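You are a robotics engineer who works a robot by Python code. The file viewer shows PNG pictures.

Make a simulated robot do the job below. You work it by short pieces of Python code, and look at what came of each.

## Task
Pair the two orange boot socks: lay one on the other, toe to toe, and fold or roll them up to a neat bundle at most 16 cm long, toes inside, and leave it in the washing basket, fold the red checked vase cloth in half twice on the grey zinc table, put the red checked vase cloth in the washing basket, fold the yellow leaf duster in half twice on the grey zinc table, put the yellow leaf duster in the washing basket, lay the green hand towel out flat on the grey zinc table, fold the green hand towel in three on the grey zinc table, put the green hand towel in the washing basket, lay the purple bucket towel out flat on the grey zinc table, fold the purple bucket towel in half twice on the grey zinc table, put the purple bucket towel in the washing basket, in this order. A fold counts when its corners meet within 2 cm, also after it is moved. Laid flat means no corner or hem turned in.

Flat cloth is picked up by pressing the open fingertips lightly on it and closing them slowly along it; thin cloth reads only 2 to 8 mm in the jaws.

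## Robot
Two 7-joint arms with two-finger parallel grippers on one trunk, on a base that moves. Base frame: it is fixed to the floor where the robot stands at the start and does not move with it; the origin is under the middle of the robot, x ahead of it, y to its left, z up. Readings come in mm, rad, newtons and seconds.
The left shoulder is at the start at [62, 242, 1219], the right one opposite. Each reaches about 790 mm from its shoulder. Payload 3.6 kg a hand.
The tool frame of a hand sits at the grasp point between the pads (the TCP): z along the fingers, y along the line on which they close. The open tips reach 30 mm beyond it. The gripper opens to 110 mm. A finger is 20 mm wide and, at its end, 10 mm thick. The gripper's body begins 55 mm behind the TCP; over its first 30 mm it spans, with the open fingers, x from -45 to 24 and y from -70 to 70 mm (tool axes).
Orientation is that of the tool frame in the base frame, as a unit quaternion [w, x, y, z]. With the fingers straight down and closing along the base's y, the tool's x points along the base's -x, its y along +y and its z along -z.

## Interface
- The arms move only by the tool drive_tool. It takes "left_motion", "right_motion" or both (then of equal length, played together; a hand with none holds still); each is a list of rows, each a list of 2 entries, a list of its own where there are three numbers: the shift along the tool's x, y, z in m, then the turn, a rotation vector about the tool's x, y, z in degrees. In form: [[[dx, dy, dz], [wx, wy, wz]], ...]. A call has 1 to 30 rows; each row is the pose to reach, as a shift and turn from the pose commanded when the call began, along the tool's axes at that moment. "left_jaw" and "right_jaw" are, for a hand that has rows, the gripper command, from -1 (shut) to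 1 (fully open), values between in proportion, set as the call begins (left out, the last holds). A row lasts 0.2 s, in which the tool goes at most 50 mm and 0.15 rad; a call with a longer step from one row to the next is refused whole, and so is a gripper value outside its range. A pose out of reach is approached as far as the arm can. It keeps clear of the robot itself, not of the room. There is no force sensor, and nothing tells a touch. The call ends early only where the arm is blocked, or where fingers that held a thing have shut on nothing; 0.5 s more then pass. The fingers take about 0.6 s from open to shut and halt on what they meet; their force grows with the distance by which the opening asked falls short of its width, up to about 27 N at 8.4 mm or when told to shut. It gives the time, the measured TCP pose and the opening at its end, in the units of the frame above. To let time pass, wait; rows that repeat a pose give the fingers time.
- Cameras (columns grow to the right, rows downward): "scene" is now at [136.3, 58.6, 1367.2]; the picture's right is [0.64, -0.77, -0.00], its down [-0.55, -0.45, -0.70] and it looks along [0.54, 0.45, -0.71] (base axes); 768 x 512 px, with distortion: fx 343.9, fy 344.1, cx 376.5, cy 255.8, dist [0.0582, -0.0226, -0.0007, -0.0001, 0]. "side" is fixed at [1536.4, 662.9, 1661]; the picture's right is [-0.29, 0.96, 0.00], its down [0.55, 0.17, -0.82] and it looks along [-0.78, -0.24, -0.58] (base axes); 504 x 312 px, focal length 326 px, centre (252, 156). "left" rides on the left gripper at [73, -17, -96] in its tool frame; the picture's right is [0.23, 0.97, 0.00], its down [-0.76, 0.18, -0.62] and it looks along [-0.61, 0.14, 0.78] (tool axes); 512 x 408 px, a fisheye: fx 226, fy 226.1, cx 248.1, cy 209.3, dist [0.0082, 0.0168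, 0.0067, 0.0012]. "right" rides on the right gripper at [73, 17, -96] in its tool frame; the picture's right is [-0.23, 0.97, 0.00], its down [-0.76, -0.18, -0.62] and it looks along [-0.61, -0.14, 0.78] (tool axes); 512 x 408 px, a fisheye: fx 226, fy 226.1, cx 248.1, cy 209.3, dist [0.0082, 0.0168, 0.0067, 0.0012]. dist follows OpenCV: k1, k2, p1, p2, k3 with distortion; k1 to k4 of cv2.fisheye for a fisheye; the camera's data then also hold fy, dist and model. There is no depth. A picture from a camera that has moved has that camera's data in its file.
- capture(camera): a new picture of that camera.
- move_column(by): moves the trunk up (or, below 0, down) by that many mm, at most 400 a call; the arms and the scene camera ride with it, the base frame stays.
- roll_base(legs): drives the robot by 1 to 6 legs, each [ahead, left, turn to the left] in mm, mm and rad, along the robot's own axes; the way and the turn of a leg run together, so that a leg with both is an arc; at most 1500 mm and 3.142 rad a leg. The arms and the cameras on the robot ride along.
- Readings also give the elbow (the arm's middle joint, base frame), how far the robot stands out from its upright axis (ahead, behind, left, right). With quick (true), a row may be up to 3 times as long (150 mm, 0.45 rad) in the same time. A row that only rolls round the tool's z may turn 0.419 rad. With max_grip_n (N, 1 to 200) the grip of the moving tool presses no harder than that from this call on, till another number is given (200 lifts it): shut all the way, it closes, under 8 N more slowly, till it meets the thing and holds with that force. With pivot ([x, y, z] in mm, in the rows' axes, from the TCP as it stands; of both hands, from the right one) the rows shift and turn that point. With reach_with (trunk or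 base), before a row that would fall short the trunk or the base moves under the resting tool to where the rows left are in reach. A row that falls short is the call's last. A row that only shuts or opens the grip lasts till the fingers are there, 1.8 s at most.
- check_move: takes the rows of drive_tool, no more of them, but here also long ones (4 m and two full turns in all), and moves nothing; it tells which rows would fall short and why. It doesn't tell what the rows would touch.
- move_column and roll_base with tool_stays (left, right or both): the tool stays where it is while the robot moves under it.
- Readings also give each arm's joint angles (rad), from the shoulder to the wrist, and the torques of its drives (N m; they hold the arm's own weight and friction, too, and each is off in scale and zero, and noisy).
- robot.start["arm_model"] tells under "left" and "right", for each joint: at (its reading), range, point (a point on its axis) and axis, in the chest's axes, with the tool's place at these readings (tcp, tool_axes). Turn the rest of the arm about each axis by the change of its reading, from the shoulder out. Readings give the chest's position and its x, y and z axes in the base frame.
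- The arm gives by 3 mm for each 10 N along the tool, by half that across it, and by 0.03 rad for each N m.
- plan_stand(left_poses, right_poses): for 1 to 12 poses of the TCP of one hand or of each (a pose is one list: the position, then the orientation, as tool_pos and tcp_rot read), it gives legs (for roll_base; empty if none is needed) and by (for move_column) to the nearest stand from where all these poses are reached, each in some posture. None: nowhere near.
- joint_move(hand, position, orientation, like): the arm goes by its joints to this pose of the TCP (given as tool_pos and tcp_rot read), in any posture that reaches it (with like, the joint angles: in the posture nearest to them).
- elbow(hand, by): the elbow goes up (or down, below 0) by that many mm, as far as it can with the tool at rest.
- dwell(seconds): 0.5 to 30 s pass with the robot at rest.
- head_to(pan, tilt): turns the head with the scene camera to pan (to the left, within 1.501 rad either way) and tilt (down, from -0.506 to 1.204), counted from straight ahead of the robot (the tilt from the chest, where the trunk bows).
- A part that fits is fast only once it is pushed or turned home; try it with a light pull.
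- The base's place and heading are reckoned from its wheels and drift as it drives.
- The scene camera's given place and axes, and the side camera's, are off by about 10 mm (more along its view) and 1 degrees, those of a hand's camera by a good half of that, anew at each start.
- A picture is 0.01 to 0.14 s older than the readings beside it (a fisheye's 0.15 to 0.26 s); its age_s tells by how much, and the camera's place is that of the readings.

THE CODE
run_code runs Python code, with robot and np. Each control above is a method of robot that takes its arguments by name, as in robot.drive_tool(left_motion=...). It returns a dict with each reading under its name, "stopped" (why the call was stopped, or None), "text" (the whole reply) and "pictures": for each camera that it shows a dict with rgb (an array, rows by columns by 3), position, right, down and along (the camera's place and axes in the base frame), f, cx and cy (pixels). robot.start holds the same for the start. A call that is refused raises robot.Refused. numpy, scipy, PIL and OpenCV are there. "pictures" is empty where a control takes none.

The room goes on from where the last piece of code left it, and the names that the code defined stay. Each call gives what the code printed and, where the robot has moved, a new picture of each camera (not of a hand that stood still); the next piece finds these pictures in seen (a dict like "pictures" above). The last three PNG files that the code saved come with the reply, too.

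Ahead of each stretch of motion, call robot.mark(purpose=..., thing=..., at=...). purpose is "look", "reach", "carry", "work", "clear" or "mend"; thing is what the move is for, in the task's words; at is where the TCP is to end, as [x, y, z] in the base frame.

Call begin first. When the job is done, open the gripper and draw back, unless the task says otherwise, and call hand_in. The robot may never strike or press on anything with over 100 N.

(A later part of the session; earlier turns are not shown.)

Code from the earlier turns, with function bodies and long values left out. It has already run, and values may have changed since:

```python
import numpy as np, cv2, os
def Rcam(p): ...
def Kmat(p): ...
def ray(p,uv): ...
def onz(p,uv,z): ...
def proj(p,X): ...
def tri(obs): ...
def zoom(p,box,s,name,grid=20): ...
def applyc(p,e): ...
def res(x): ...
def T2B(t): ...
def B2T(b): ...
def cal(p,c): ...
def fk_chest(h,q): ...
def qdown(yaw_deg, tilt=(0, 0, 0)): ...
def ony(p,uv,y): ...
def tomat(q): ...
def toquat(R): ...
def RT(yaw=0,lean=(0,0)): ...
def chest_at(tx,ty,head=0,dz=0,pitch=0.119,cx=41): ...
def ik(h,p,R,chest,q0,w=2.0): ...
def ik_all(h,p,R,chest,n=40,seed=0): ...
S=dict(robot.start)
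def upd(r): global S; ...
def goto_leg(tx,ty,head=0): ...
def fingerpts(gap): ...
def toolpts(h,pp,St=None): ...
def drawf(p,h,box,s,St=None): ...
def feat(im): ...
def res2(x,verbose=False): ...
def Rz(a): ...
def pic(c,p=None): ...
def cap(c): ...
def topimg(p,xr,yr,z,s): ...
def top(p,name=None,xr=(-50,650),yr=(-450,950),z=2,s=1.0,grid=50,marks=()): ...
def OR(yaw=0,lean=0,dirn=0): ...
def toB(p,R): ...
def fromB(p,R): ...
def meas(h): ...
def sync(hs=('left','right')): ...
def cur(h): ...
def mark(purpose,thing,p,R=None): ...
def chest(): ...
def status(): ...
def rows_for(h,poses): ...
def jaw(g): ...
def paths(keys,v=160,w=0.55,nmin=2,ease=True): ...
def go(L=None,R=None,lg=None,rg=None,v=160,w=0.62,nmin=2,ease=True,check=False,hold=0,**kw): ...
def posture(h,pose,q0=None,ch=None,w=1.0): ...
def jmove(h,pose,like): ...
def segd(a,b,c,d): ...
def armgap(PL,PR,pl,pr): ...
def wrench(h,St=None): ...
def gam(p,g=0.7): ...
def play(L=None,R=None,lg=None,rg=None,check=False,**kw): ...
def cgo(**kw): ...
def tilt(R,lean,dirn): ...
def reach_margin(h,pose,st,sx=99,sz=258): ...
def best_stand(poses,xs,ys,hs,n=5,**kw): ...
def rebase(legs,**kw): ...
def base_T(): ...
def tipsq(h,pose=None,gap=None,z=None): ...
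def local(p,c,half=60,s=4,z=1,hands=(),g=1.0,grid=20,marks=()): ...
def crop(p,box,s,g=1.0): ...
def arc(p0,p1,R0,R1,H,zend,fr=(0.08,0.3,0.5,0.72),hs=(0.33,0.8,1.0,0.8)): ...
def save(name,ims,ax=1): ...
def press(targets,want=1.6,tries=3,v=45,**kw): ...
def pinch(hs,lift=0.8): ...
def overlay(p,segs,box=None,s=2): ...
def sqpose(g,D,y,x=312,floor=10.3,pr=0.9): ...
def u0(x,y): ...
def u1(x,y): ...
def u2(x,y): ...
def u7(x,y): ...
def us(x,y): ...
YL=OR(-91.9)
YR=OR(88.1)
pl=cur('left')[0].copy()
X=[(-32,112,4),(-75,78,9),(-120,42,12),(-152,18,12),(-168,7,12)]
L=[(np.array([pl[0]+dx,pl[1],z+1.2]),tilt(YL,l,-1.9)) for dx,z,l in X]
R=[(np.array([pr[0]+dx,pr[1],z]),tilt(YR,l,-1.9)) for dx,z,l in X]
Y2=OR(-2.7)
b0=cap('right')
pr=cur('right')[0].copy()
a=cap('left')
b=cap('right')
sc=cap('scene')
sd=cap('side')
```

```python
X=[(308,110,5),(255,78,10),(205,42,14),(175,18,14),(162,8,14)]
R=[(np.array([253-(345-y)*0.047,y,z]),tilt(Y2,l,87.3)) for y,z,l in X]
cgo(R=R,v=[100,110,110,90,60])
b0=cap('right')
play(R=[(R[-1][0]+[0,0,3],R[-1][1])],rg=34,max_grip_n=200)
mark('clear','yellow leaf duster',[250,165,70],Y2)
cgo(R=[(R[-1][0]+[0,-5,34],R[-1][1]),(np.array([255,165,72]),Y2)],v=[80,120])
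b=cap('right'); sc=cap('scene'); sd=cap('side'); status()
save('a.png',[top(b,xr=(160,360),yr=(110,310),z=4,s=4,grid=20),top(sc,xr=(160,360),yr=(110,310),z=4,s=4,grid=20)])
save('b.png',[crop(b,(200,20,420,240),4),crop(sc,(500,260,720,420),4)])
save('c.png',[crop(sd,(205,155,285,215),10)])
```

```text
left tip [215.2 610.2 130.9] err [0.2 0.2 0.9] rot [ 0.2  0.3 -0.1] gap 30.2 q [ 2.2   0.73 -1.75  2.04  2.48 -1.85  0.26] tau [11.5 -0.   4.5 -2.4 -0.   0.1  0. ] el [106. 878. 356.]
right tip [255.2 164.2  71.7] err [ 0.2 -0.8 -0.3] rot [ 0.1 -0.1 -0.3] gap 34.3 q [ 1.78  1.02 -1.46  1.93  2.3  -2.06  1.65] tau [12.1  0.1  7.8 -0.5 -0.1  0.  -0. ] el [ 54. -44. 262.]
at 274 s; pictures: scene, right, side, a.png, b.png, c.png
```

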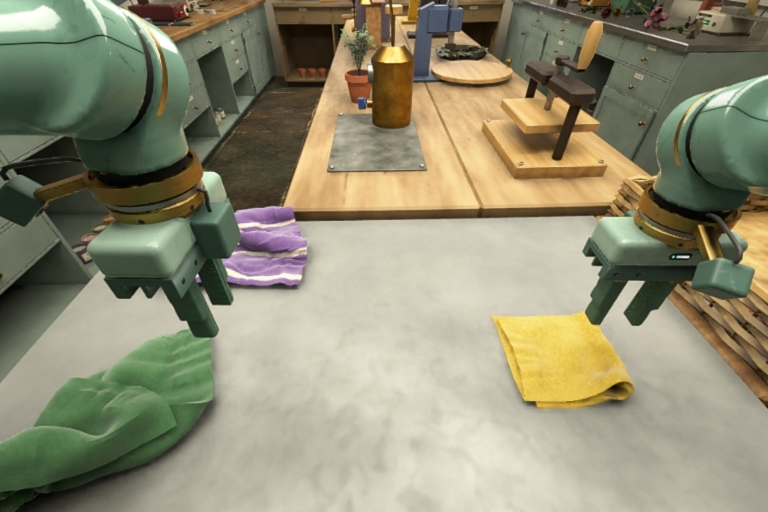

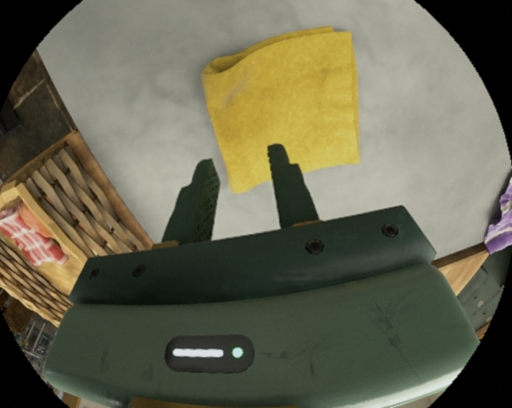

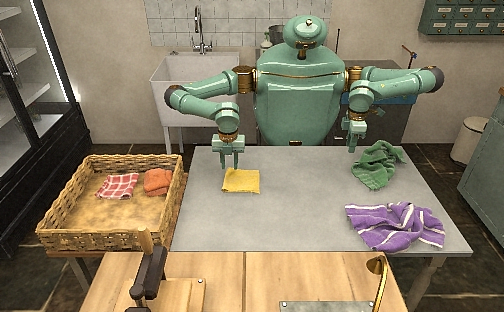

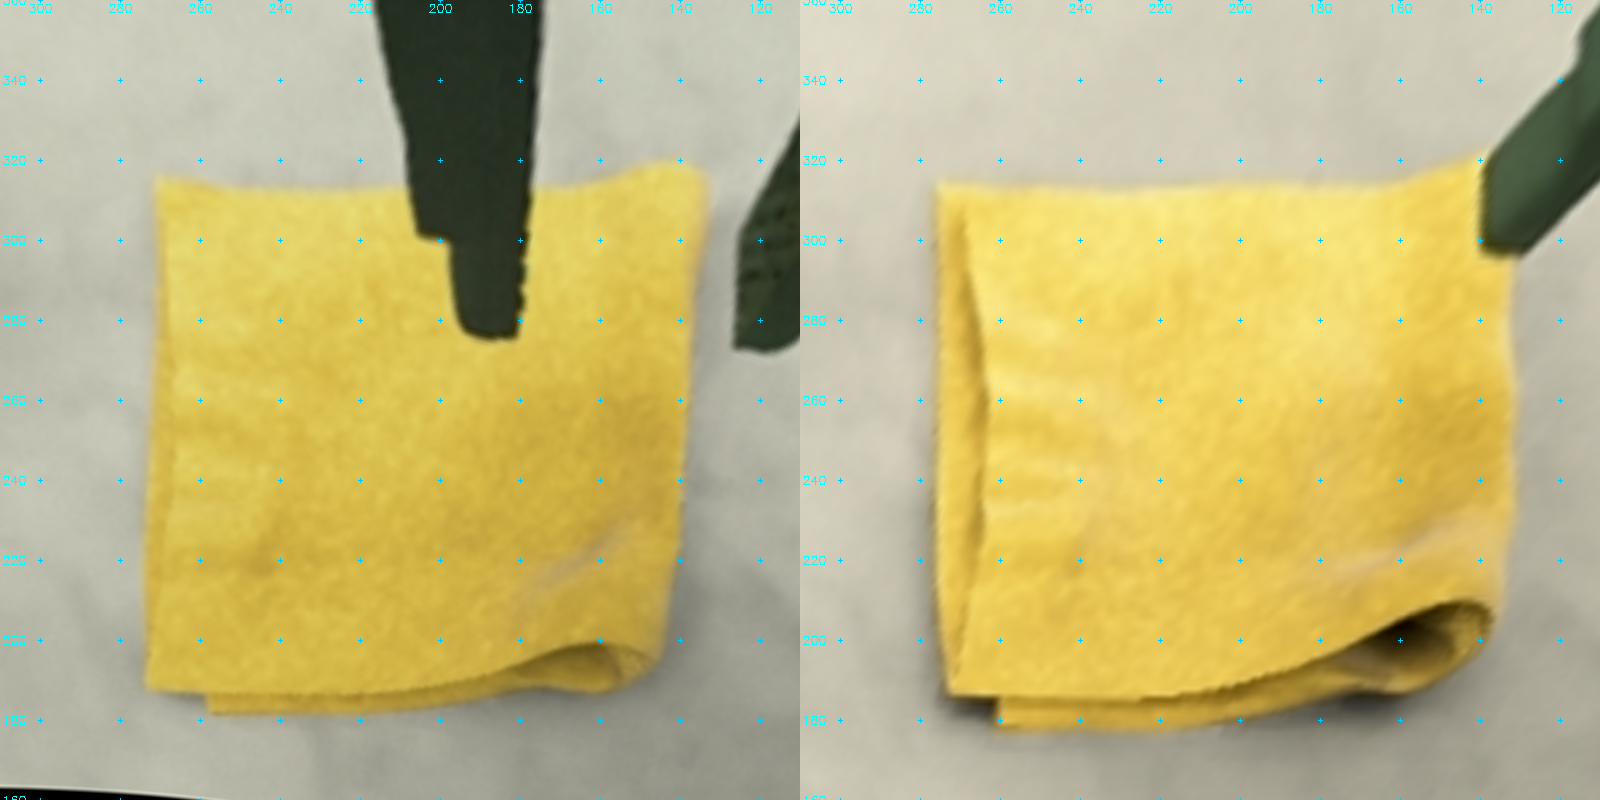

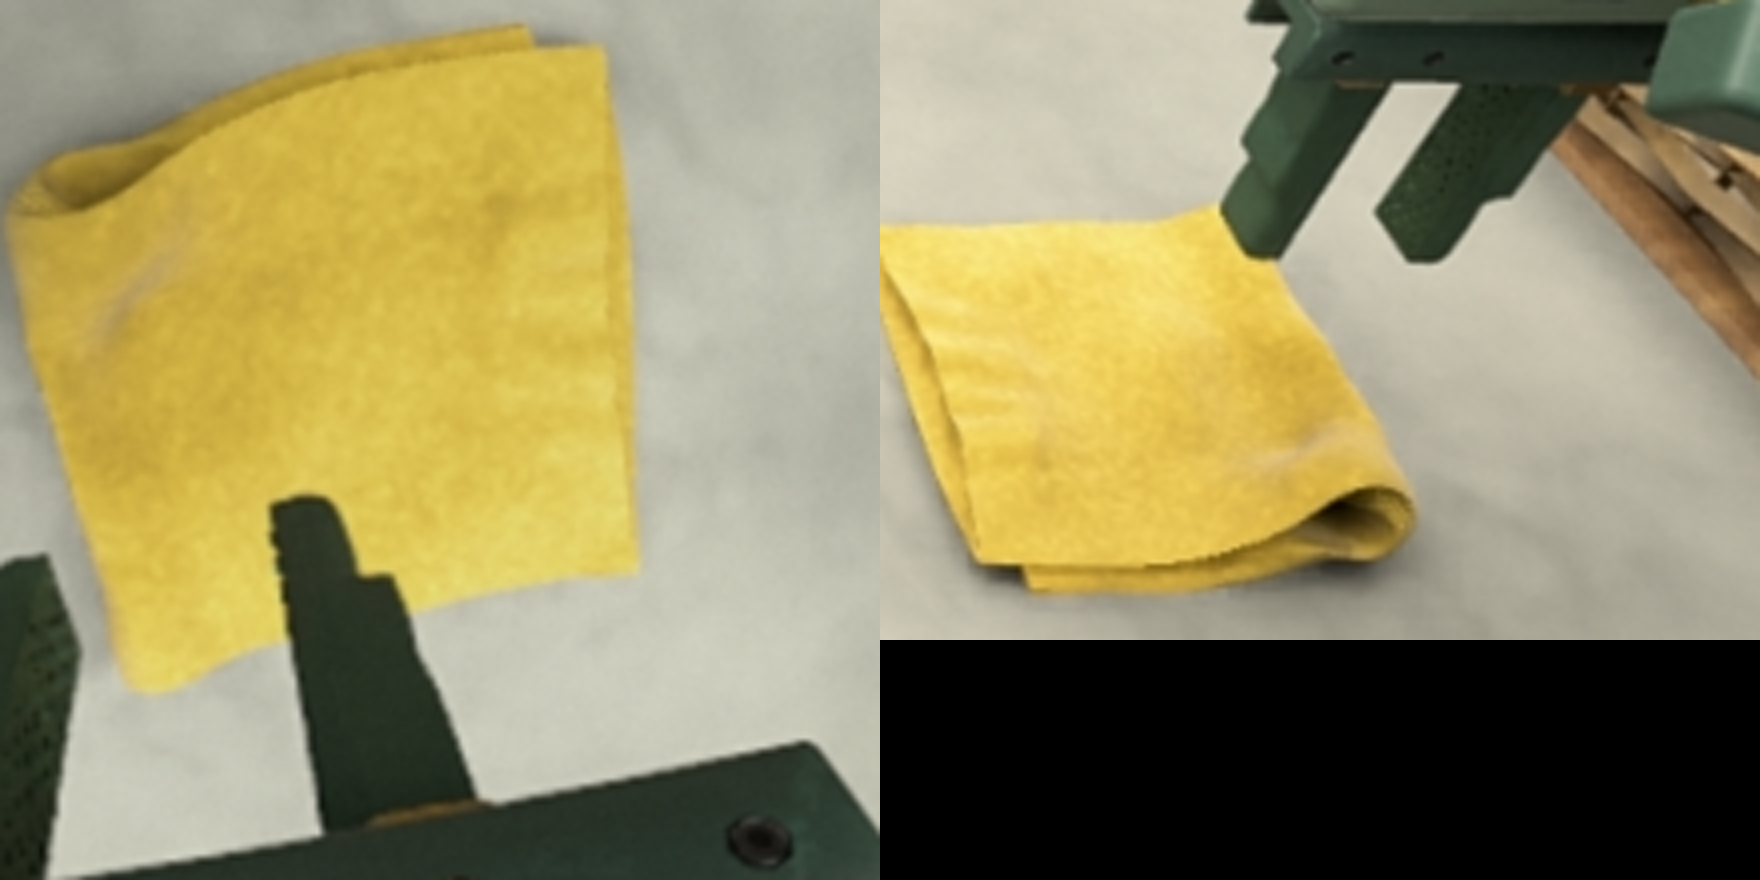

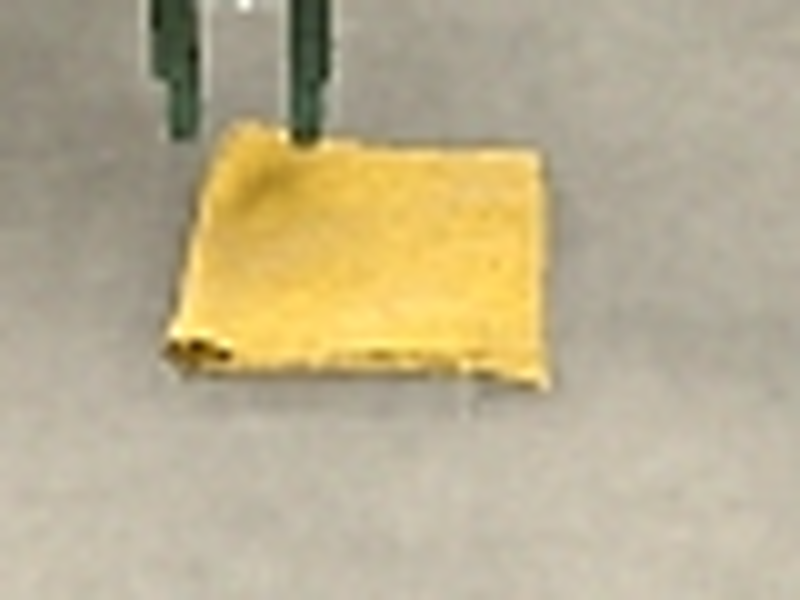

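```python
def avg(cam,n=6):
    P=[cap(cam) for i in range(n)]; p=dict(P[0]); p['rgb']=np.mean([q['rgb'].astype(float) for q in P],0).round().astype(np.uint8); return p
sd=avg('side',8); a=avg('left',3)
save('a.png',[crop(sd,(215,178,270,205),20)])
save('b.png',[top(sd,xr=(160,360),yr=(110,310),z=3,s=4,grid=20)])
save('c.png',[crop(a,(200,170,320,300),7)])
```

```text
at 274 s; pictures: a.png, b.png, c.png
```

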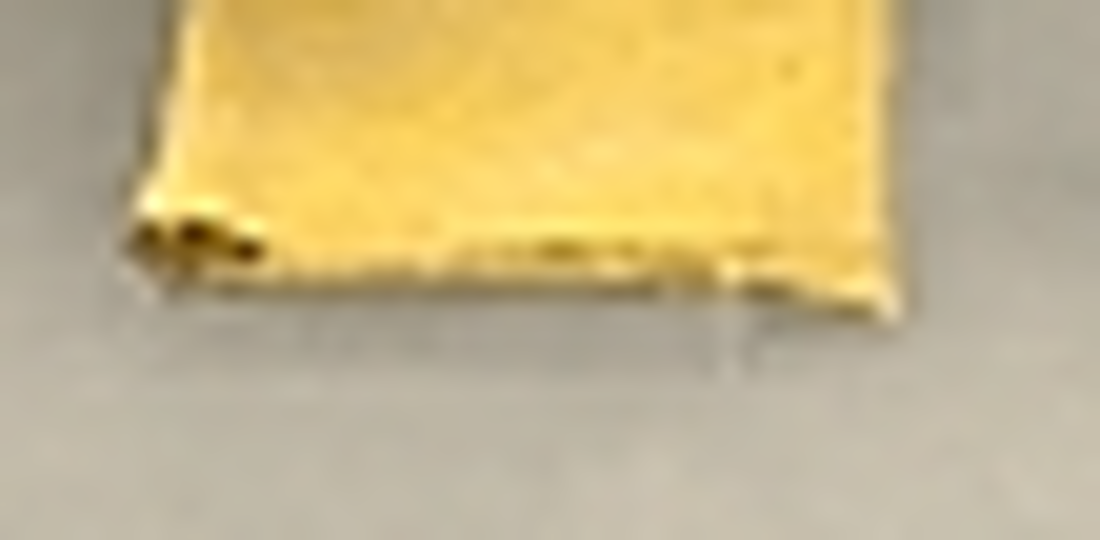

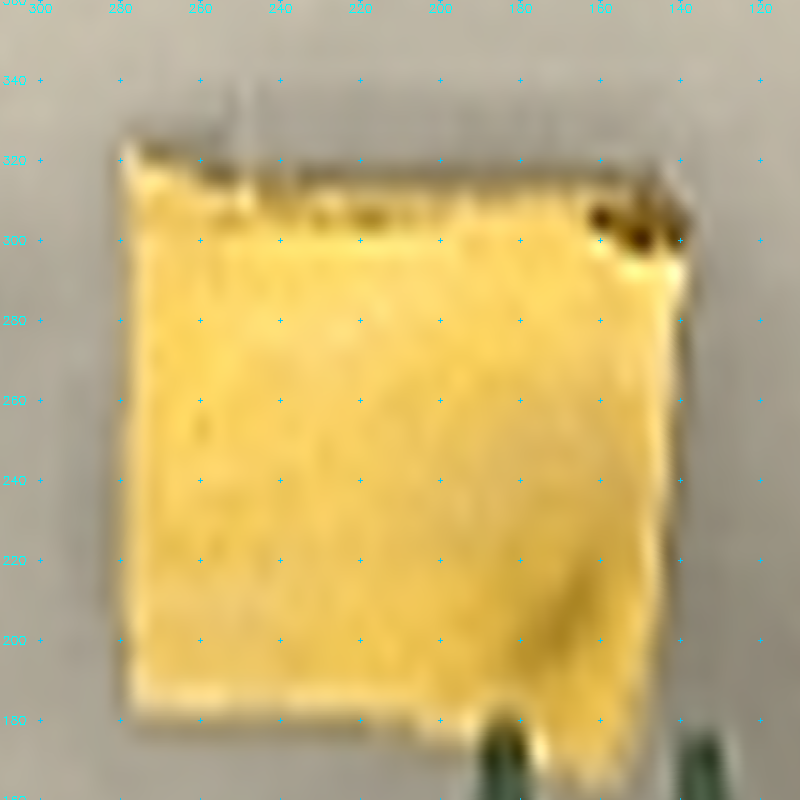

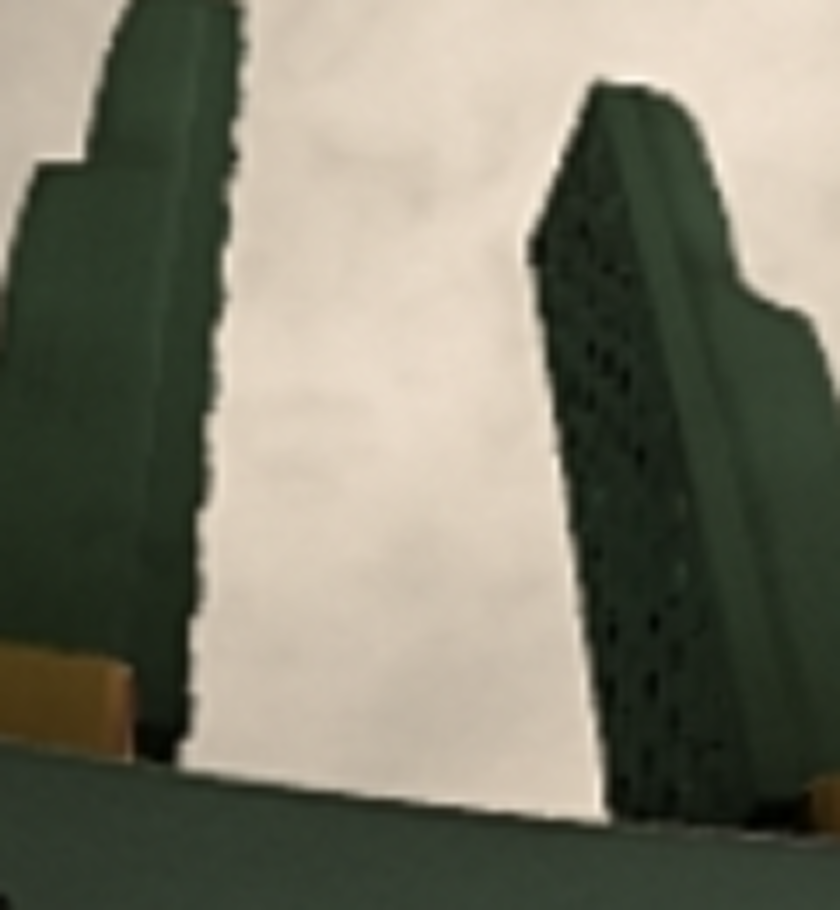

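```python
save('a.png',[top(b0,xr=(160,360),yr=(110,310),z=4,s=4,grid=20),crop(b0,(170,0,450,200),4)])
print(b0['position'])
```

```text
[179.06854541 152.03837589 136.4469401 ]
at 274 s; pictures: a.png
```

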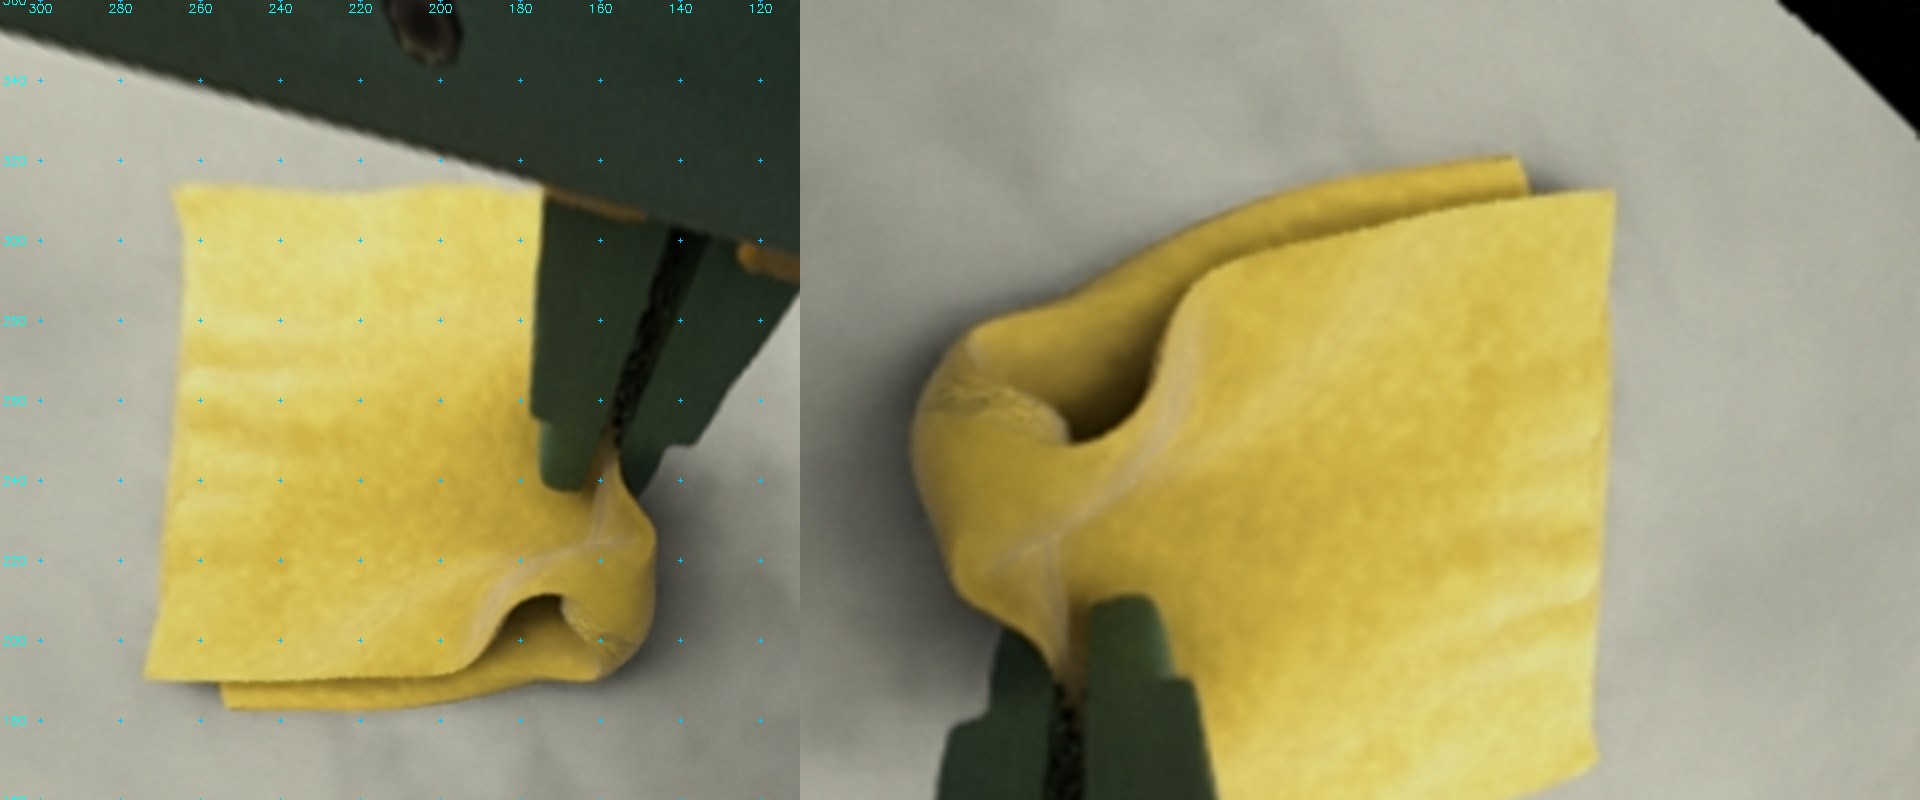

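```python
PK=OR(-3,4.6,87)
mark('work','yellow leaf duster',[250,157,3],PK)
cgo(R=[(np.array([250,157,24]),PK)],rg=46,v=120)
press({'right':([250,157],0.6,PK)},want=1.5)
z0=cur('right')[0][2]; B=[cap('right')]
for g,t in ((34,5.4),(22,6.6)):
    play(R=[(np.array([250,157,z0]),OR(-3,t,87))],rg=g,max_grip_n=15); B.append(cap('right'))
status()
save('a.png',[top(q,xr=(160,330),yr=(120,290),z=4,s=3.6,grid=20) for q in B])
```

```text
z {'right': 0.6} give {'right': 2.9}
left tip [214.7 610.8 130.7] err [-0.3  0.8  0.7] rot [ 0.2  0.3 -0.1] gap 30.2 q [ 2.2   0.73 -1.75  2.04  2.48 -1.85  0.26] tau [12.  -0.2  4.5 -2.   0.   0.   0. ] el [106. 878. 355.]
right tip [249.5 156.5   3.2] err [-0.5 -0.5  2.6] rot [-0.5 -0.1 -0.3] gap 22.4 q [ 1.55  1.1  -1.4   1.94  2.09 -1.8   1.44] tau [ 8.6  1.4  5.9 -0.2 -0.4  0.4 -0.1] el [ 30. -57. 226.]
at 277 s; pictures: scene, right, side, a.png
```

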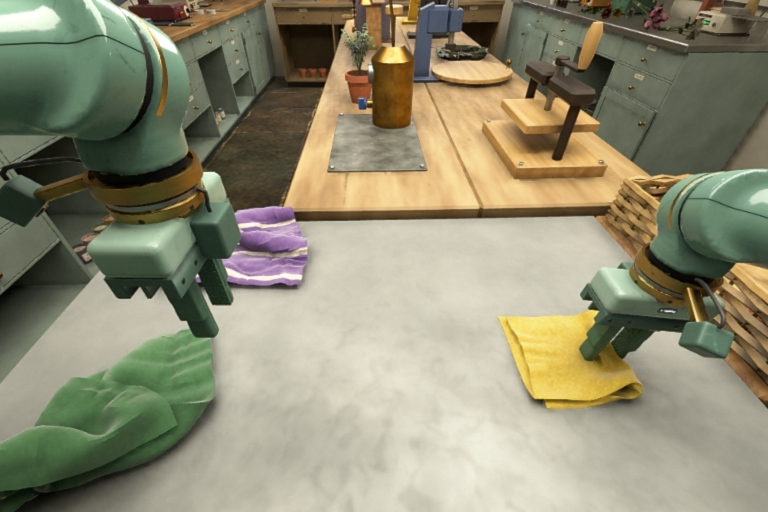

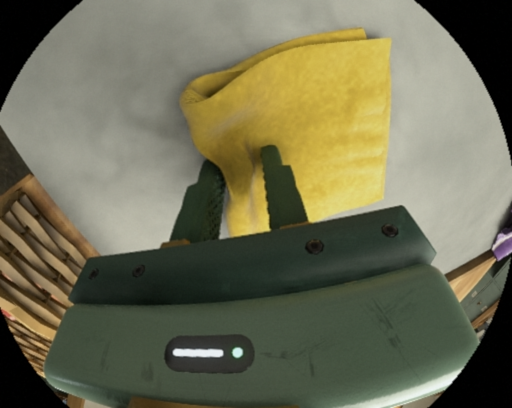

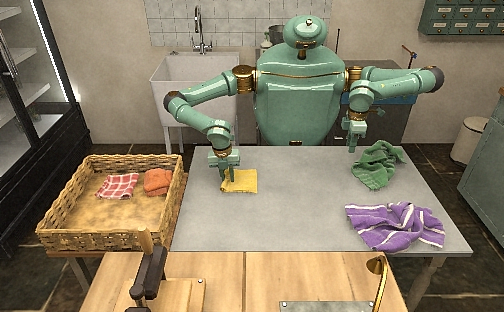

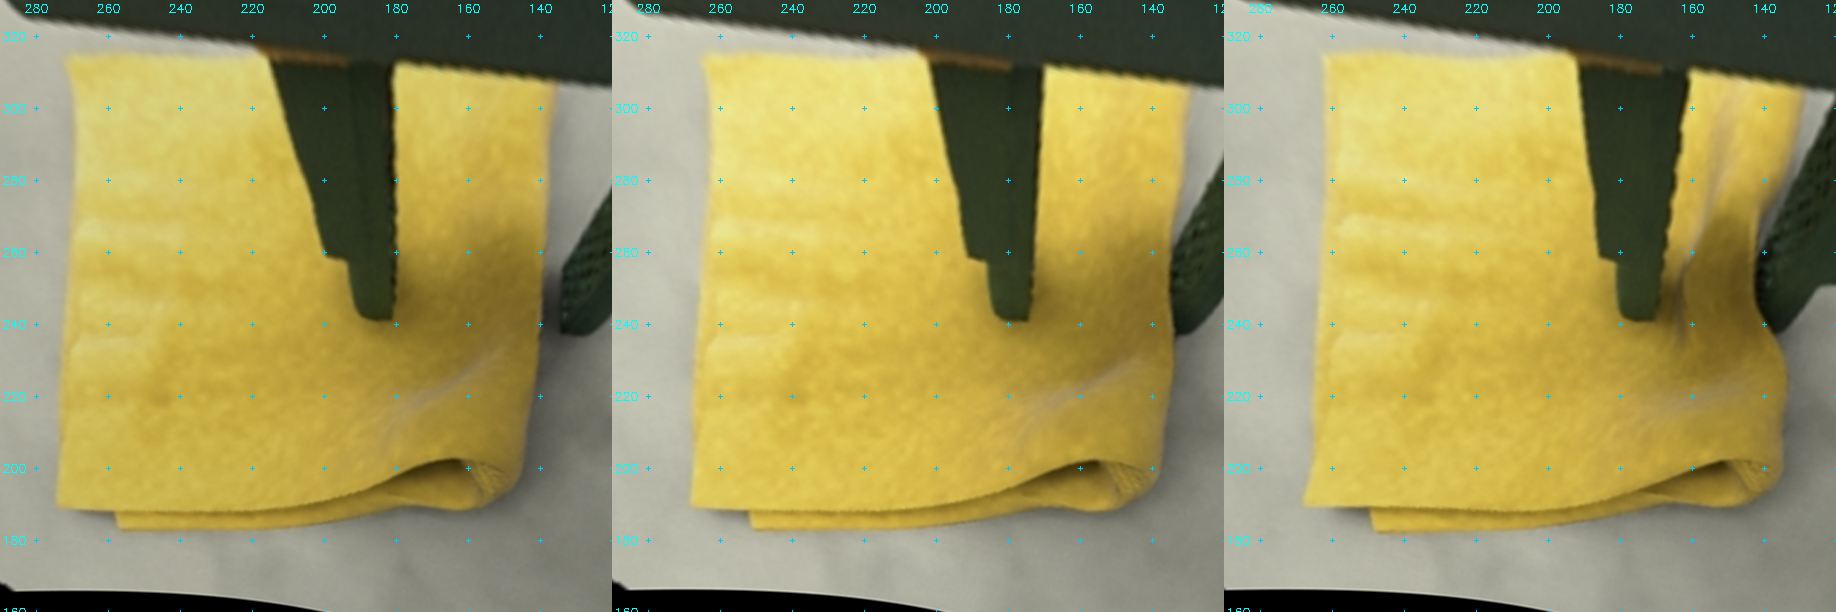

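```python
PK2=OR(-3,4,87)
play(R=[(np.array([250,157,1.2]),PK2)],rg=0,max_grip_n=7)
play(R=[(np.array([250,157,2.6]),PK2)],rg=0,max_grip_n=22)
b0=cap('right'); print(S['right_finger_gap'])
mark('mend','yellow leaf duster',[250,345,8],Y2)
cgo(R=[(np.array([250,159,30]),PK2),(np.array([250,168,95]),Y2),(np.array([250,182,134]),Y2)],v=[60,110,110])
b=cap('right'); sc=cap('scene'); sd=cap('side'); status()
save('a.png',[top(b0,xr=(160,330),yr=(120,290),z=4,s=3.6,grid=20),crop(sc,(500,200,720,400),3)])
save('b.png',[crop(sd,(205,135,285,205),10)])
```

```text
3.4
left tip [215.5 610.4 130.8] err [0.5 0.4 0.8] rot [ 0.2  0.3 -0.1] gap 30.2 q [ 2.2   0.73 -1.75  2.04  2.48 -1.85  0.26] tau [11.6  0.2  4.6 -2.   0.   0.   0.1] el [106. 877. 356.]
right tip [249.9 182.6 134.3] err [-0.1  0.6  0.3] rot [-0.1  0.  -0.2] gap 3.4 q [ 1.97  0.97 -1.49  1.92  2.52 -2.18  1.78] tau [11.6 -1.9  7.6 -1.2 -0.3  0.1  0. ] el [ 64. -32. 298.]
at 282 s; pictures: scene, right, side, a.png, b.png
```

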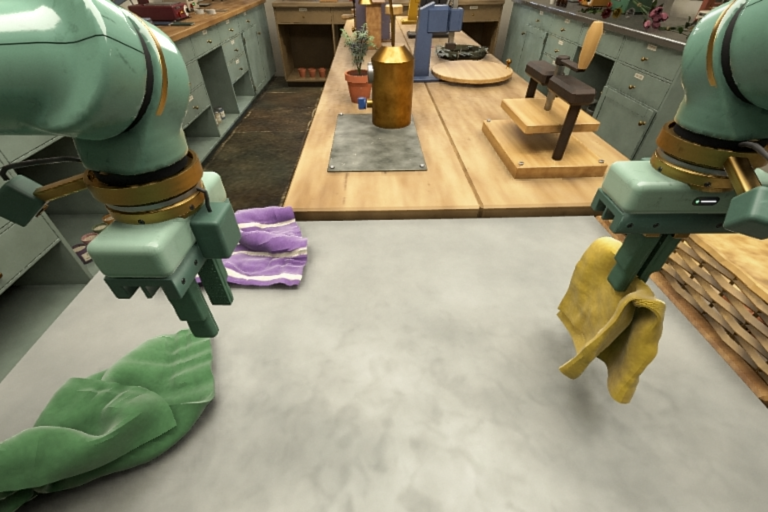

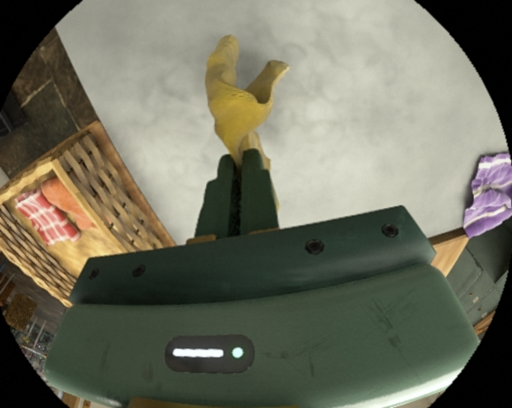

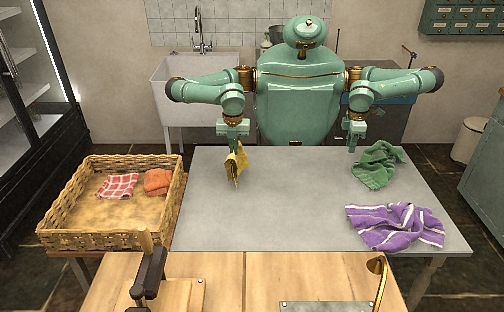

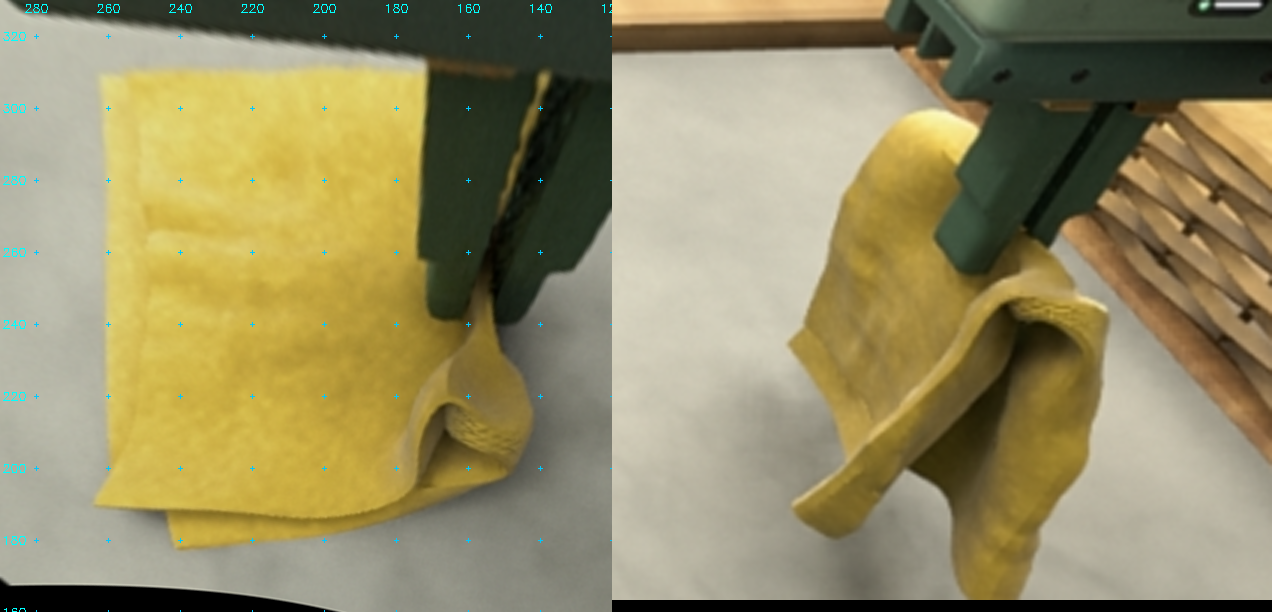

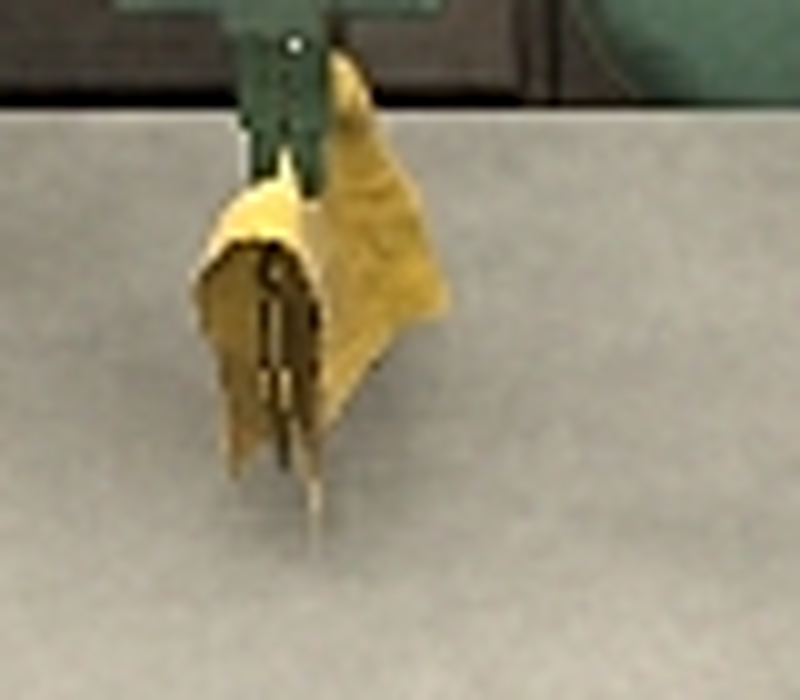

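```python
for k,(ub,us_) in {'+y near':((289,67),(560,369)),'-y near':((231,35),(629,403)),'+y far':((None,None),(559,314))}.items():
    if ub[0] is not None: print(k,tri([(b,ub),(sc,us_)]))
print(tri([(sc,(559,314)),(sd,(205+31.5,135+51.5))]))
print(tri([(sc,(560,369)),(sd,(205+45,135+31.5))]))
save('a.png',[crop(b,(180,20,320,180),6),crop(sc,(540,260,690,420),6)])
```

```text
+y near (array([205.50673794, 236.75412048,  41.81594295]), [1.4674289286728623, 1.4674289286729516])
-y near (array([162.24294207, 192.74151666,  52.53897283]), [4.493680320585125, 4.49368032058514])
(array([302.36396836, 192.34489665,  19.98831263]), [3.615195569729656, 3.61519556972972])
(array([206.00741413, 239.89379424,  39.14973417]), [4.868818495179535, 4.868818495179401])
at 282 s; pictures: a.png
```

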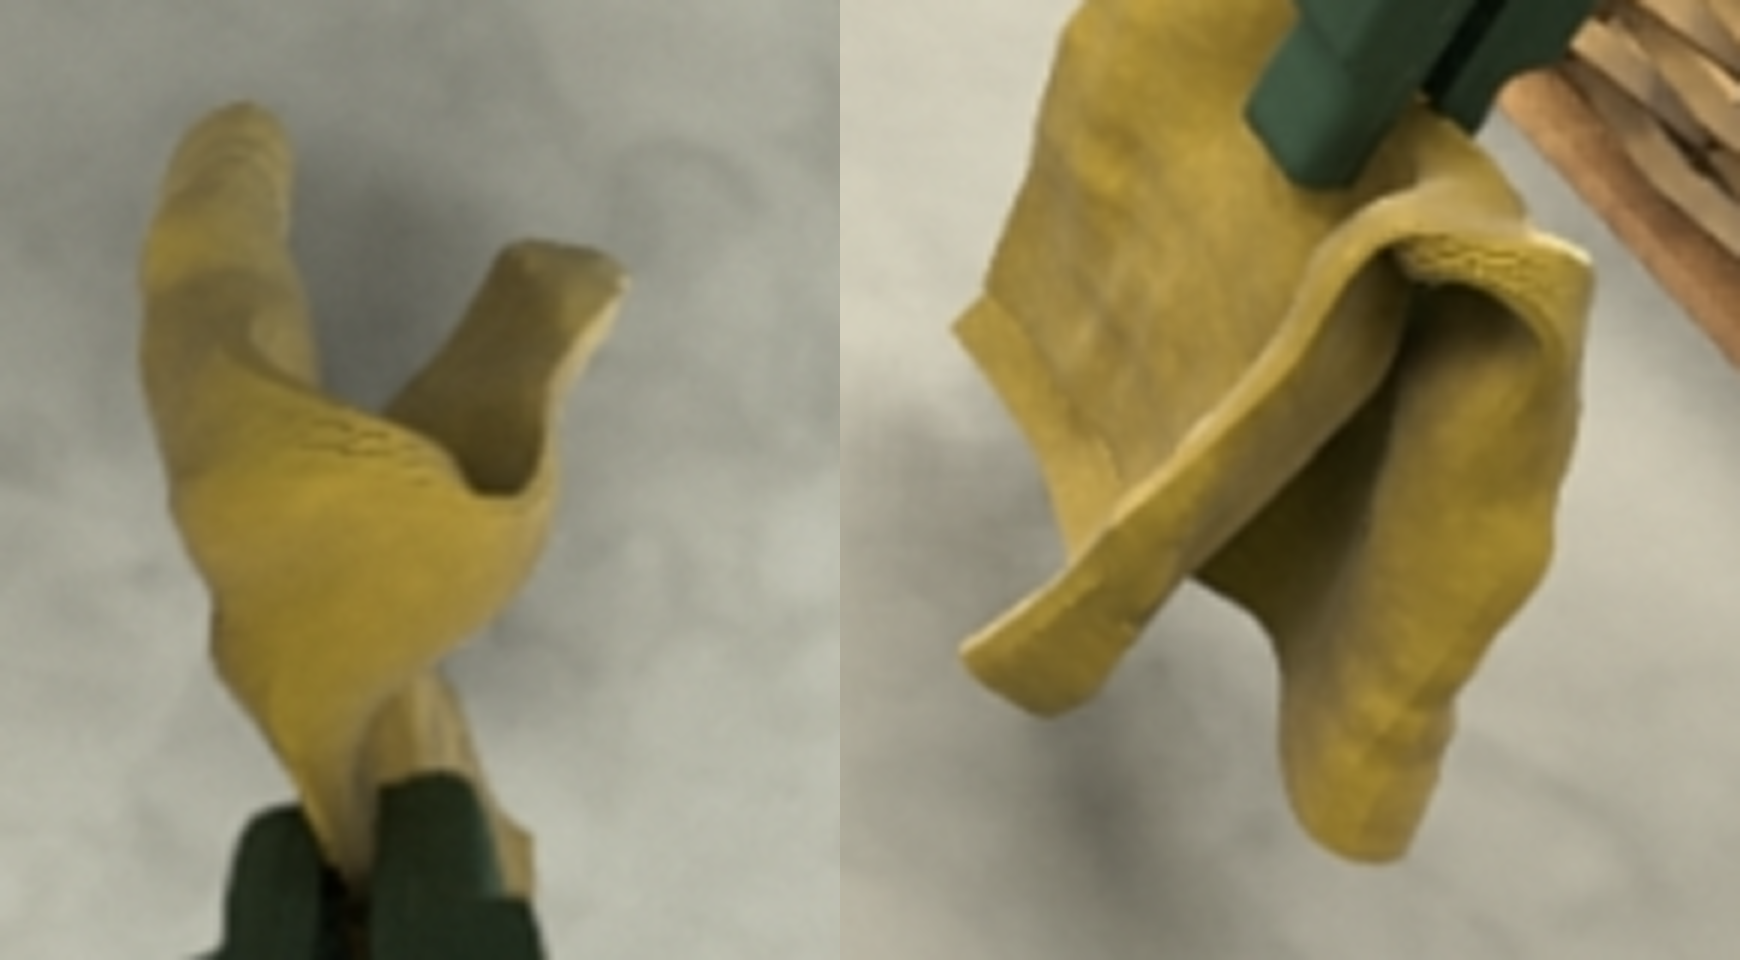

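```python
X=[(192,122,18),(225,103,28),(275,80,30),(325,48,26),(357,20,18),(370,8,14)]
R=[(np.array([250+(y-182)*0.04,y,z]),tilt(Y2,l,-92.7)) for y,z,l in X]
cgo(R=R,v=[100,100,100,100,90,60])
b=cap('right'); sc=cap('scene'); sd=cap('side'); status()
save('a.png',[top(b,xr=(160,360),yr=(210,410),z=4,s=4,grid=20),top(sc,xr=(160,360),yr=(210,410),z=4,s=4,grid=20)])
save('b.png',[crop(sd,(235,150,315,210),10)])
```

```text
left tip [215.4 610.5 130.7] err [0.4 0.5 0.7] rot [ 0.2  0.3 -0.1] gap 30.2 q [ 2.2   0.73 -1.75  2.04  2.48 -1.85  0.26] tau [11.4 -0.9  4.3 -2.   0.   0.   0.1] el [106. 877. 356.]
right tip [257.8 370.2   8.4] err [0.3 0.2 0.4] rot [-0.3  0.  -0.2] gap 3.6 q [ 1.8   0.27 -1.71  1.66  2.24 -2.07  2.13] tau [13.7 -0.8  7.  -0.1 -0.2  0.1  0. ] el [176. 150. 261.]
at 287 s; pictures: scene, right, side, a.png, b.png
```

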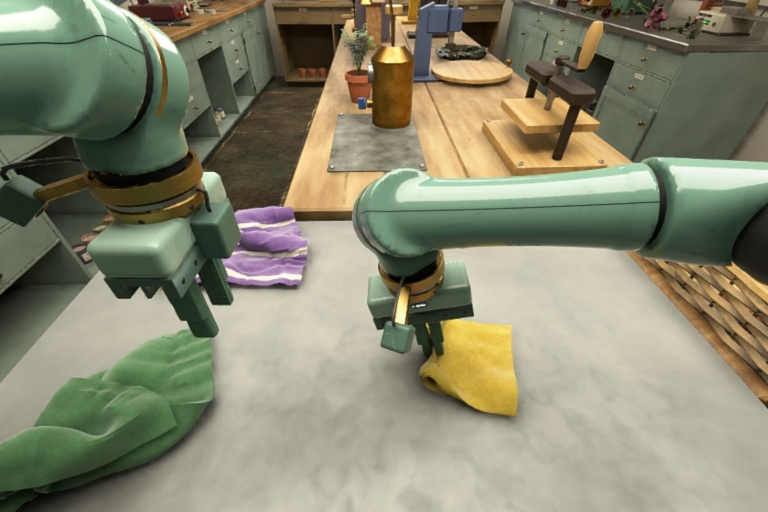

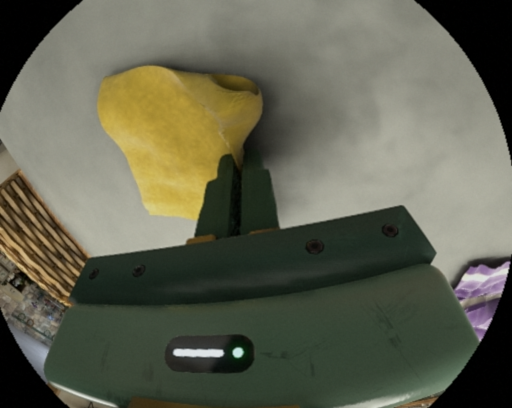

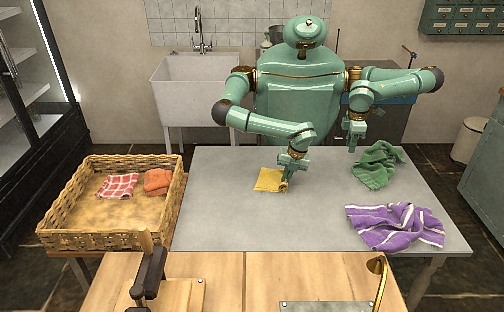

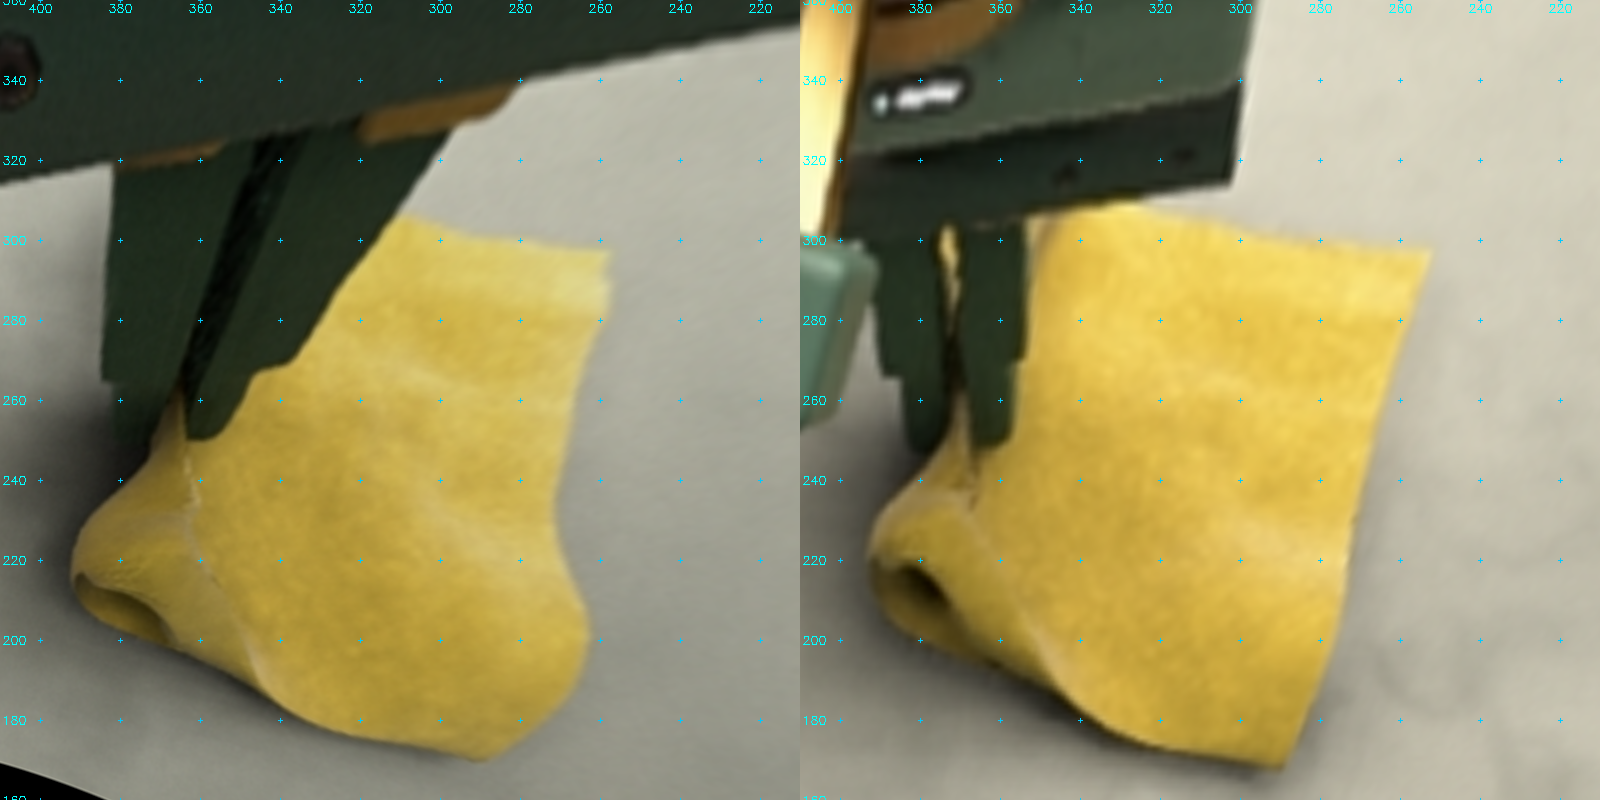

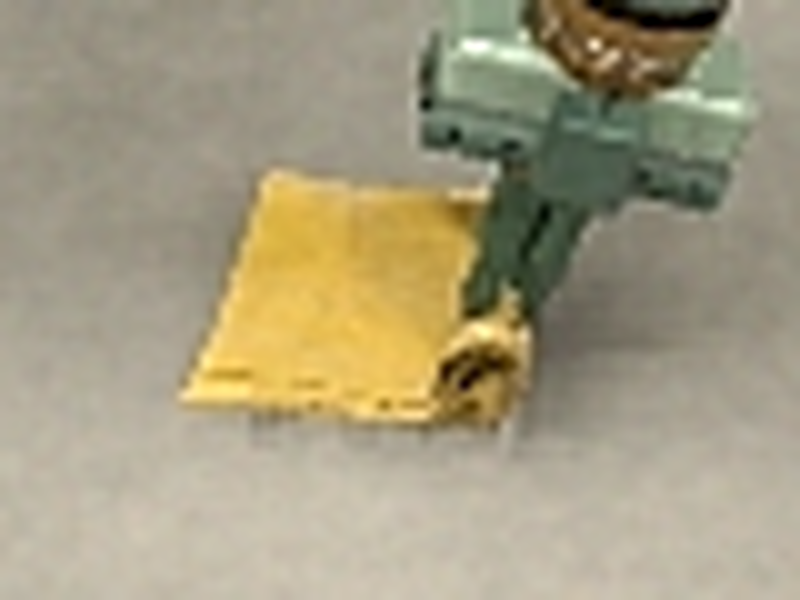

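```python
p0,R0=cur('right')
play(R=[(p0+[0,0,3],R0)],rg=34,max_grip_n=200)
mark('clear','yellow leaf duster',[250,360,70],Y2)
cgo(R=[(p0+[0,5,36],R0),(np.array([215,345,70]),OR(-8,8,0))],v=[80,120])
b=avg('right',3); sc=avg('scene',3); sd=avg('side',4); status()
save('a.png',[top(b,xr=(140,340),yr=(220,420),z=4,s=4,grid=20),top(sc,xr=(140,340),yr=(220,420),z=4,s=4,grid=20)])
save('b.png',[crop(b,(120,60,330,250),5),crop(sd,(240,155,310,205),12)])
```

```text
left tip [215.4 610.5 130.8] err [0.4 0.5 0.8] rot [ 0.1  0.3 -0.1] gap 30.2 q [ 2.2   0.73 -1.75  2.04  2.48 -1.85  0.26] tau [12.1 -0.9  4.2 -1.9  0.  -0.   0.1] el [106. 877. 356.]
right tip [214.8 345.7  70. ] err [-0.2  0.7  0. ] rot [-0.2 -0.3 -0. ] gap 33.5 q [ 1.87  0.58 -1.56  2.13  2.13 -1.92  2.3 ] tau [12.2 -0.8  7.2 -1.2 -0.2 -0.  -0. ] el [143.  59. 284.]
at 289 s; pictures: scene, right, side, a.png, b.png
```

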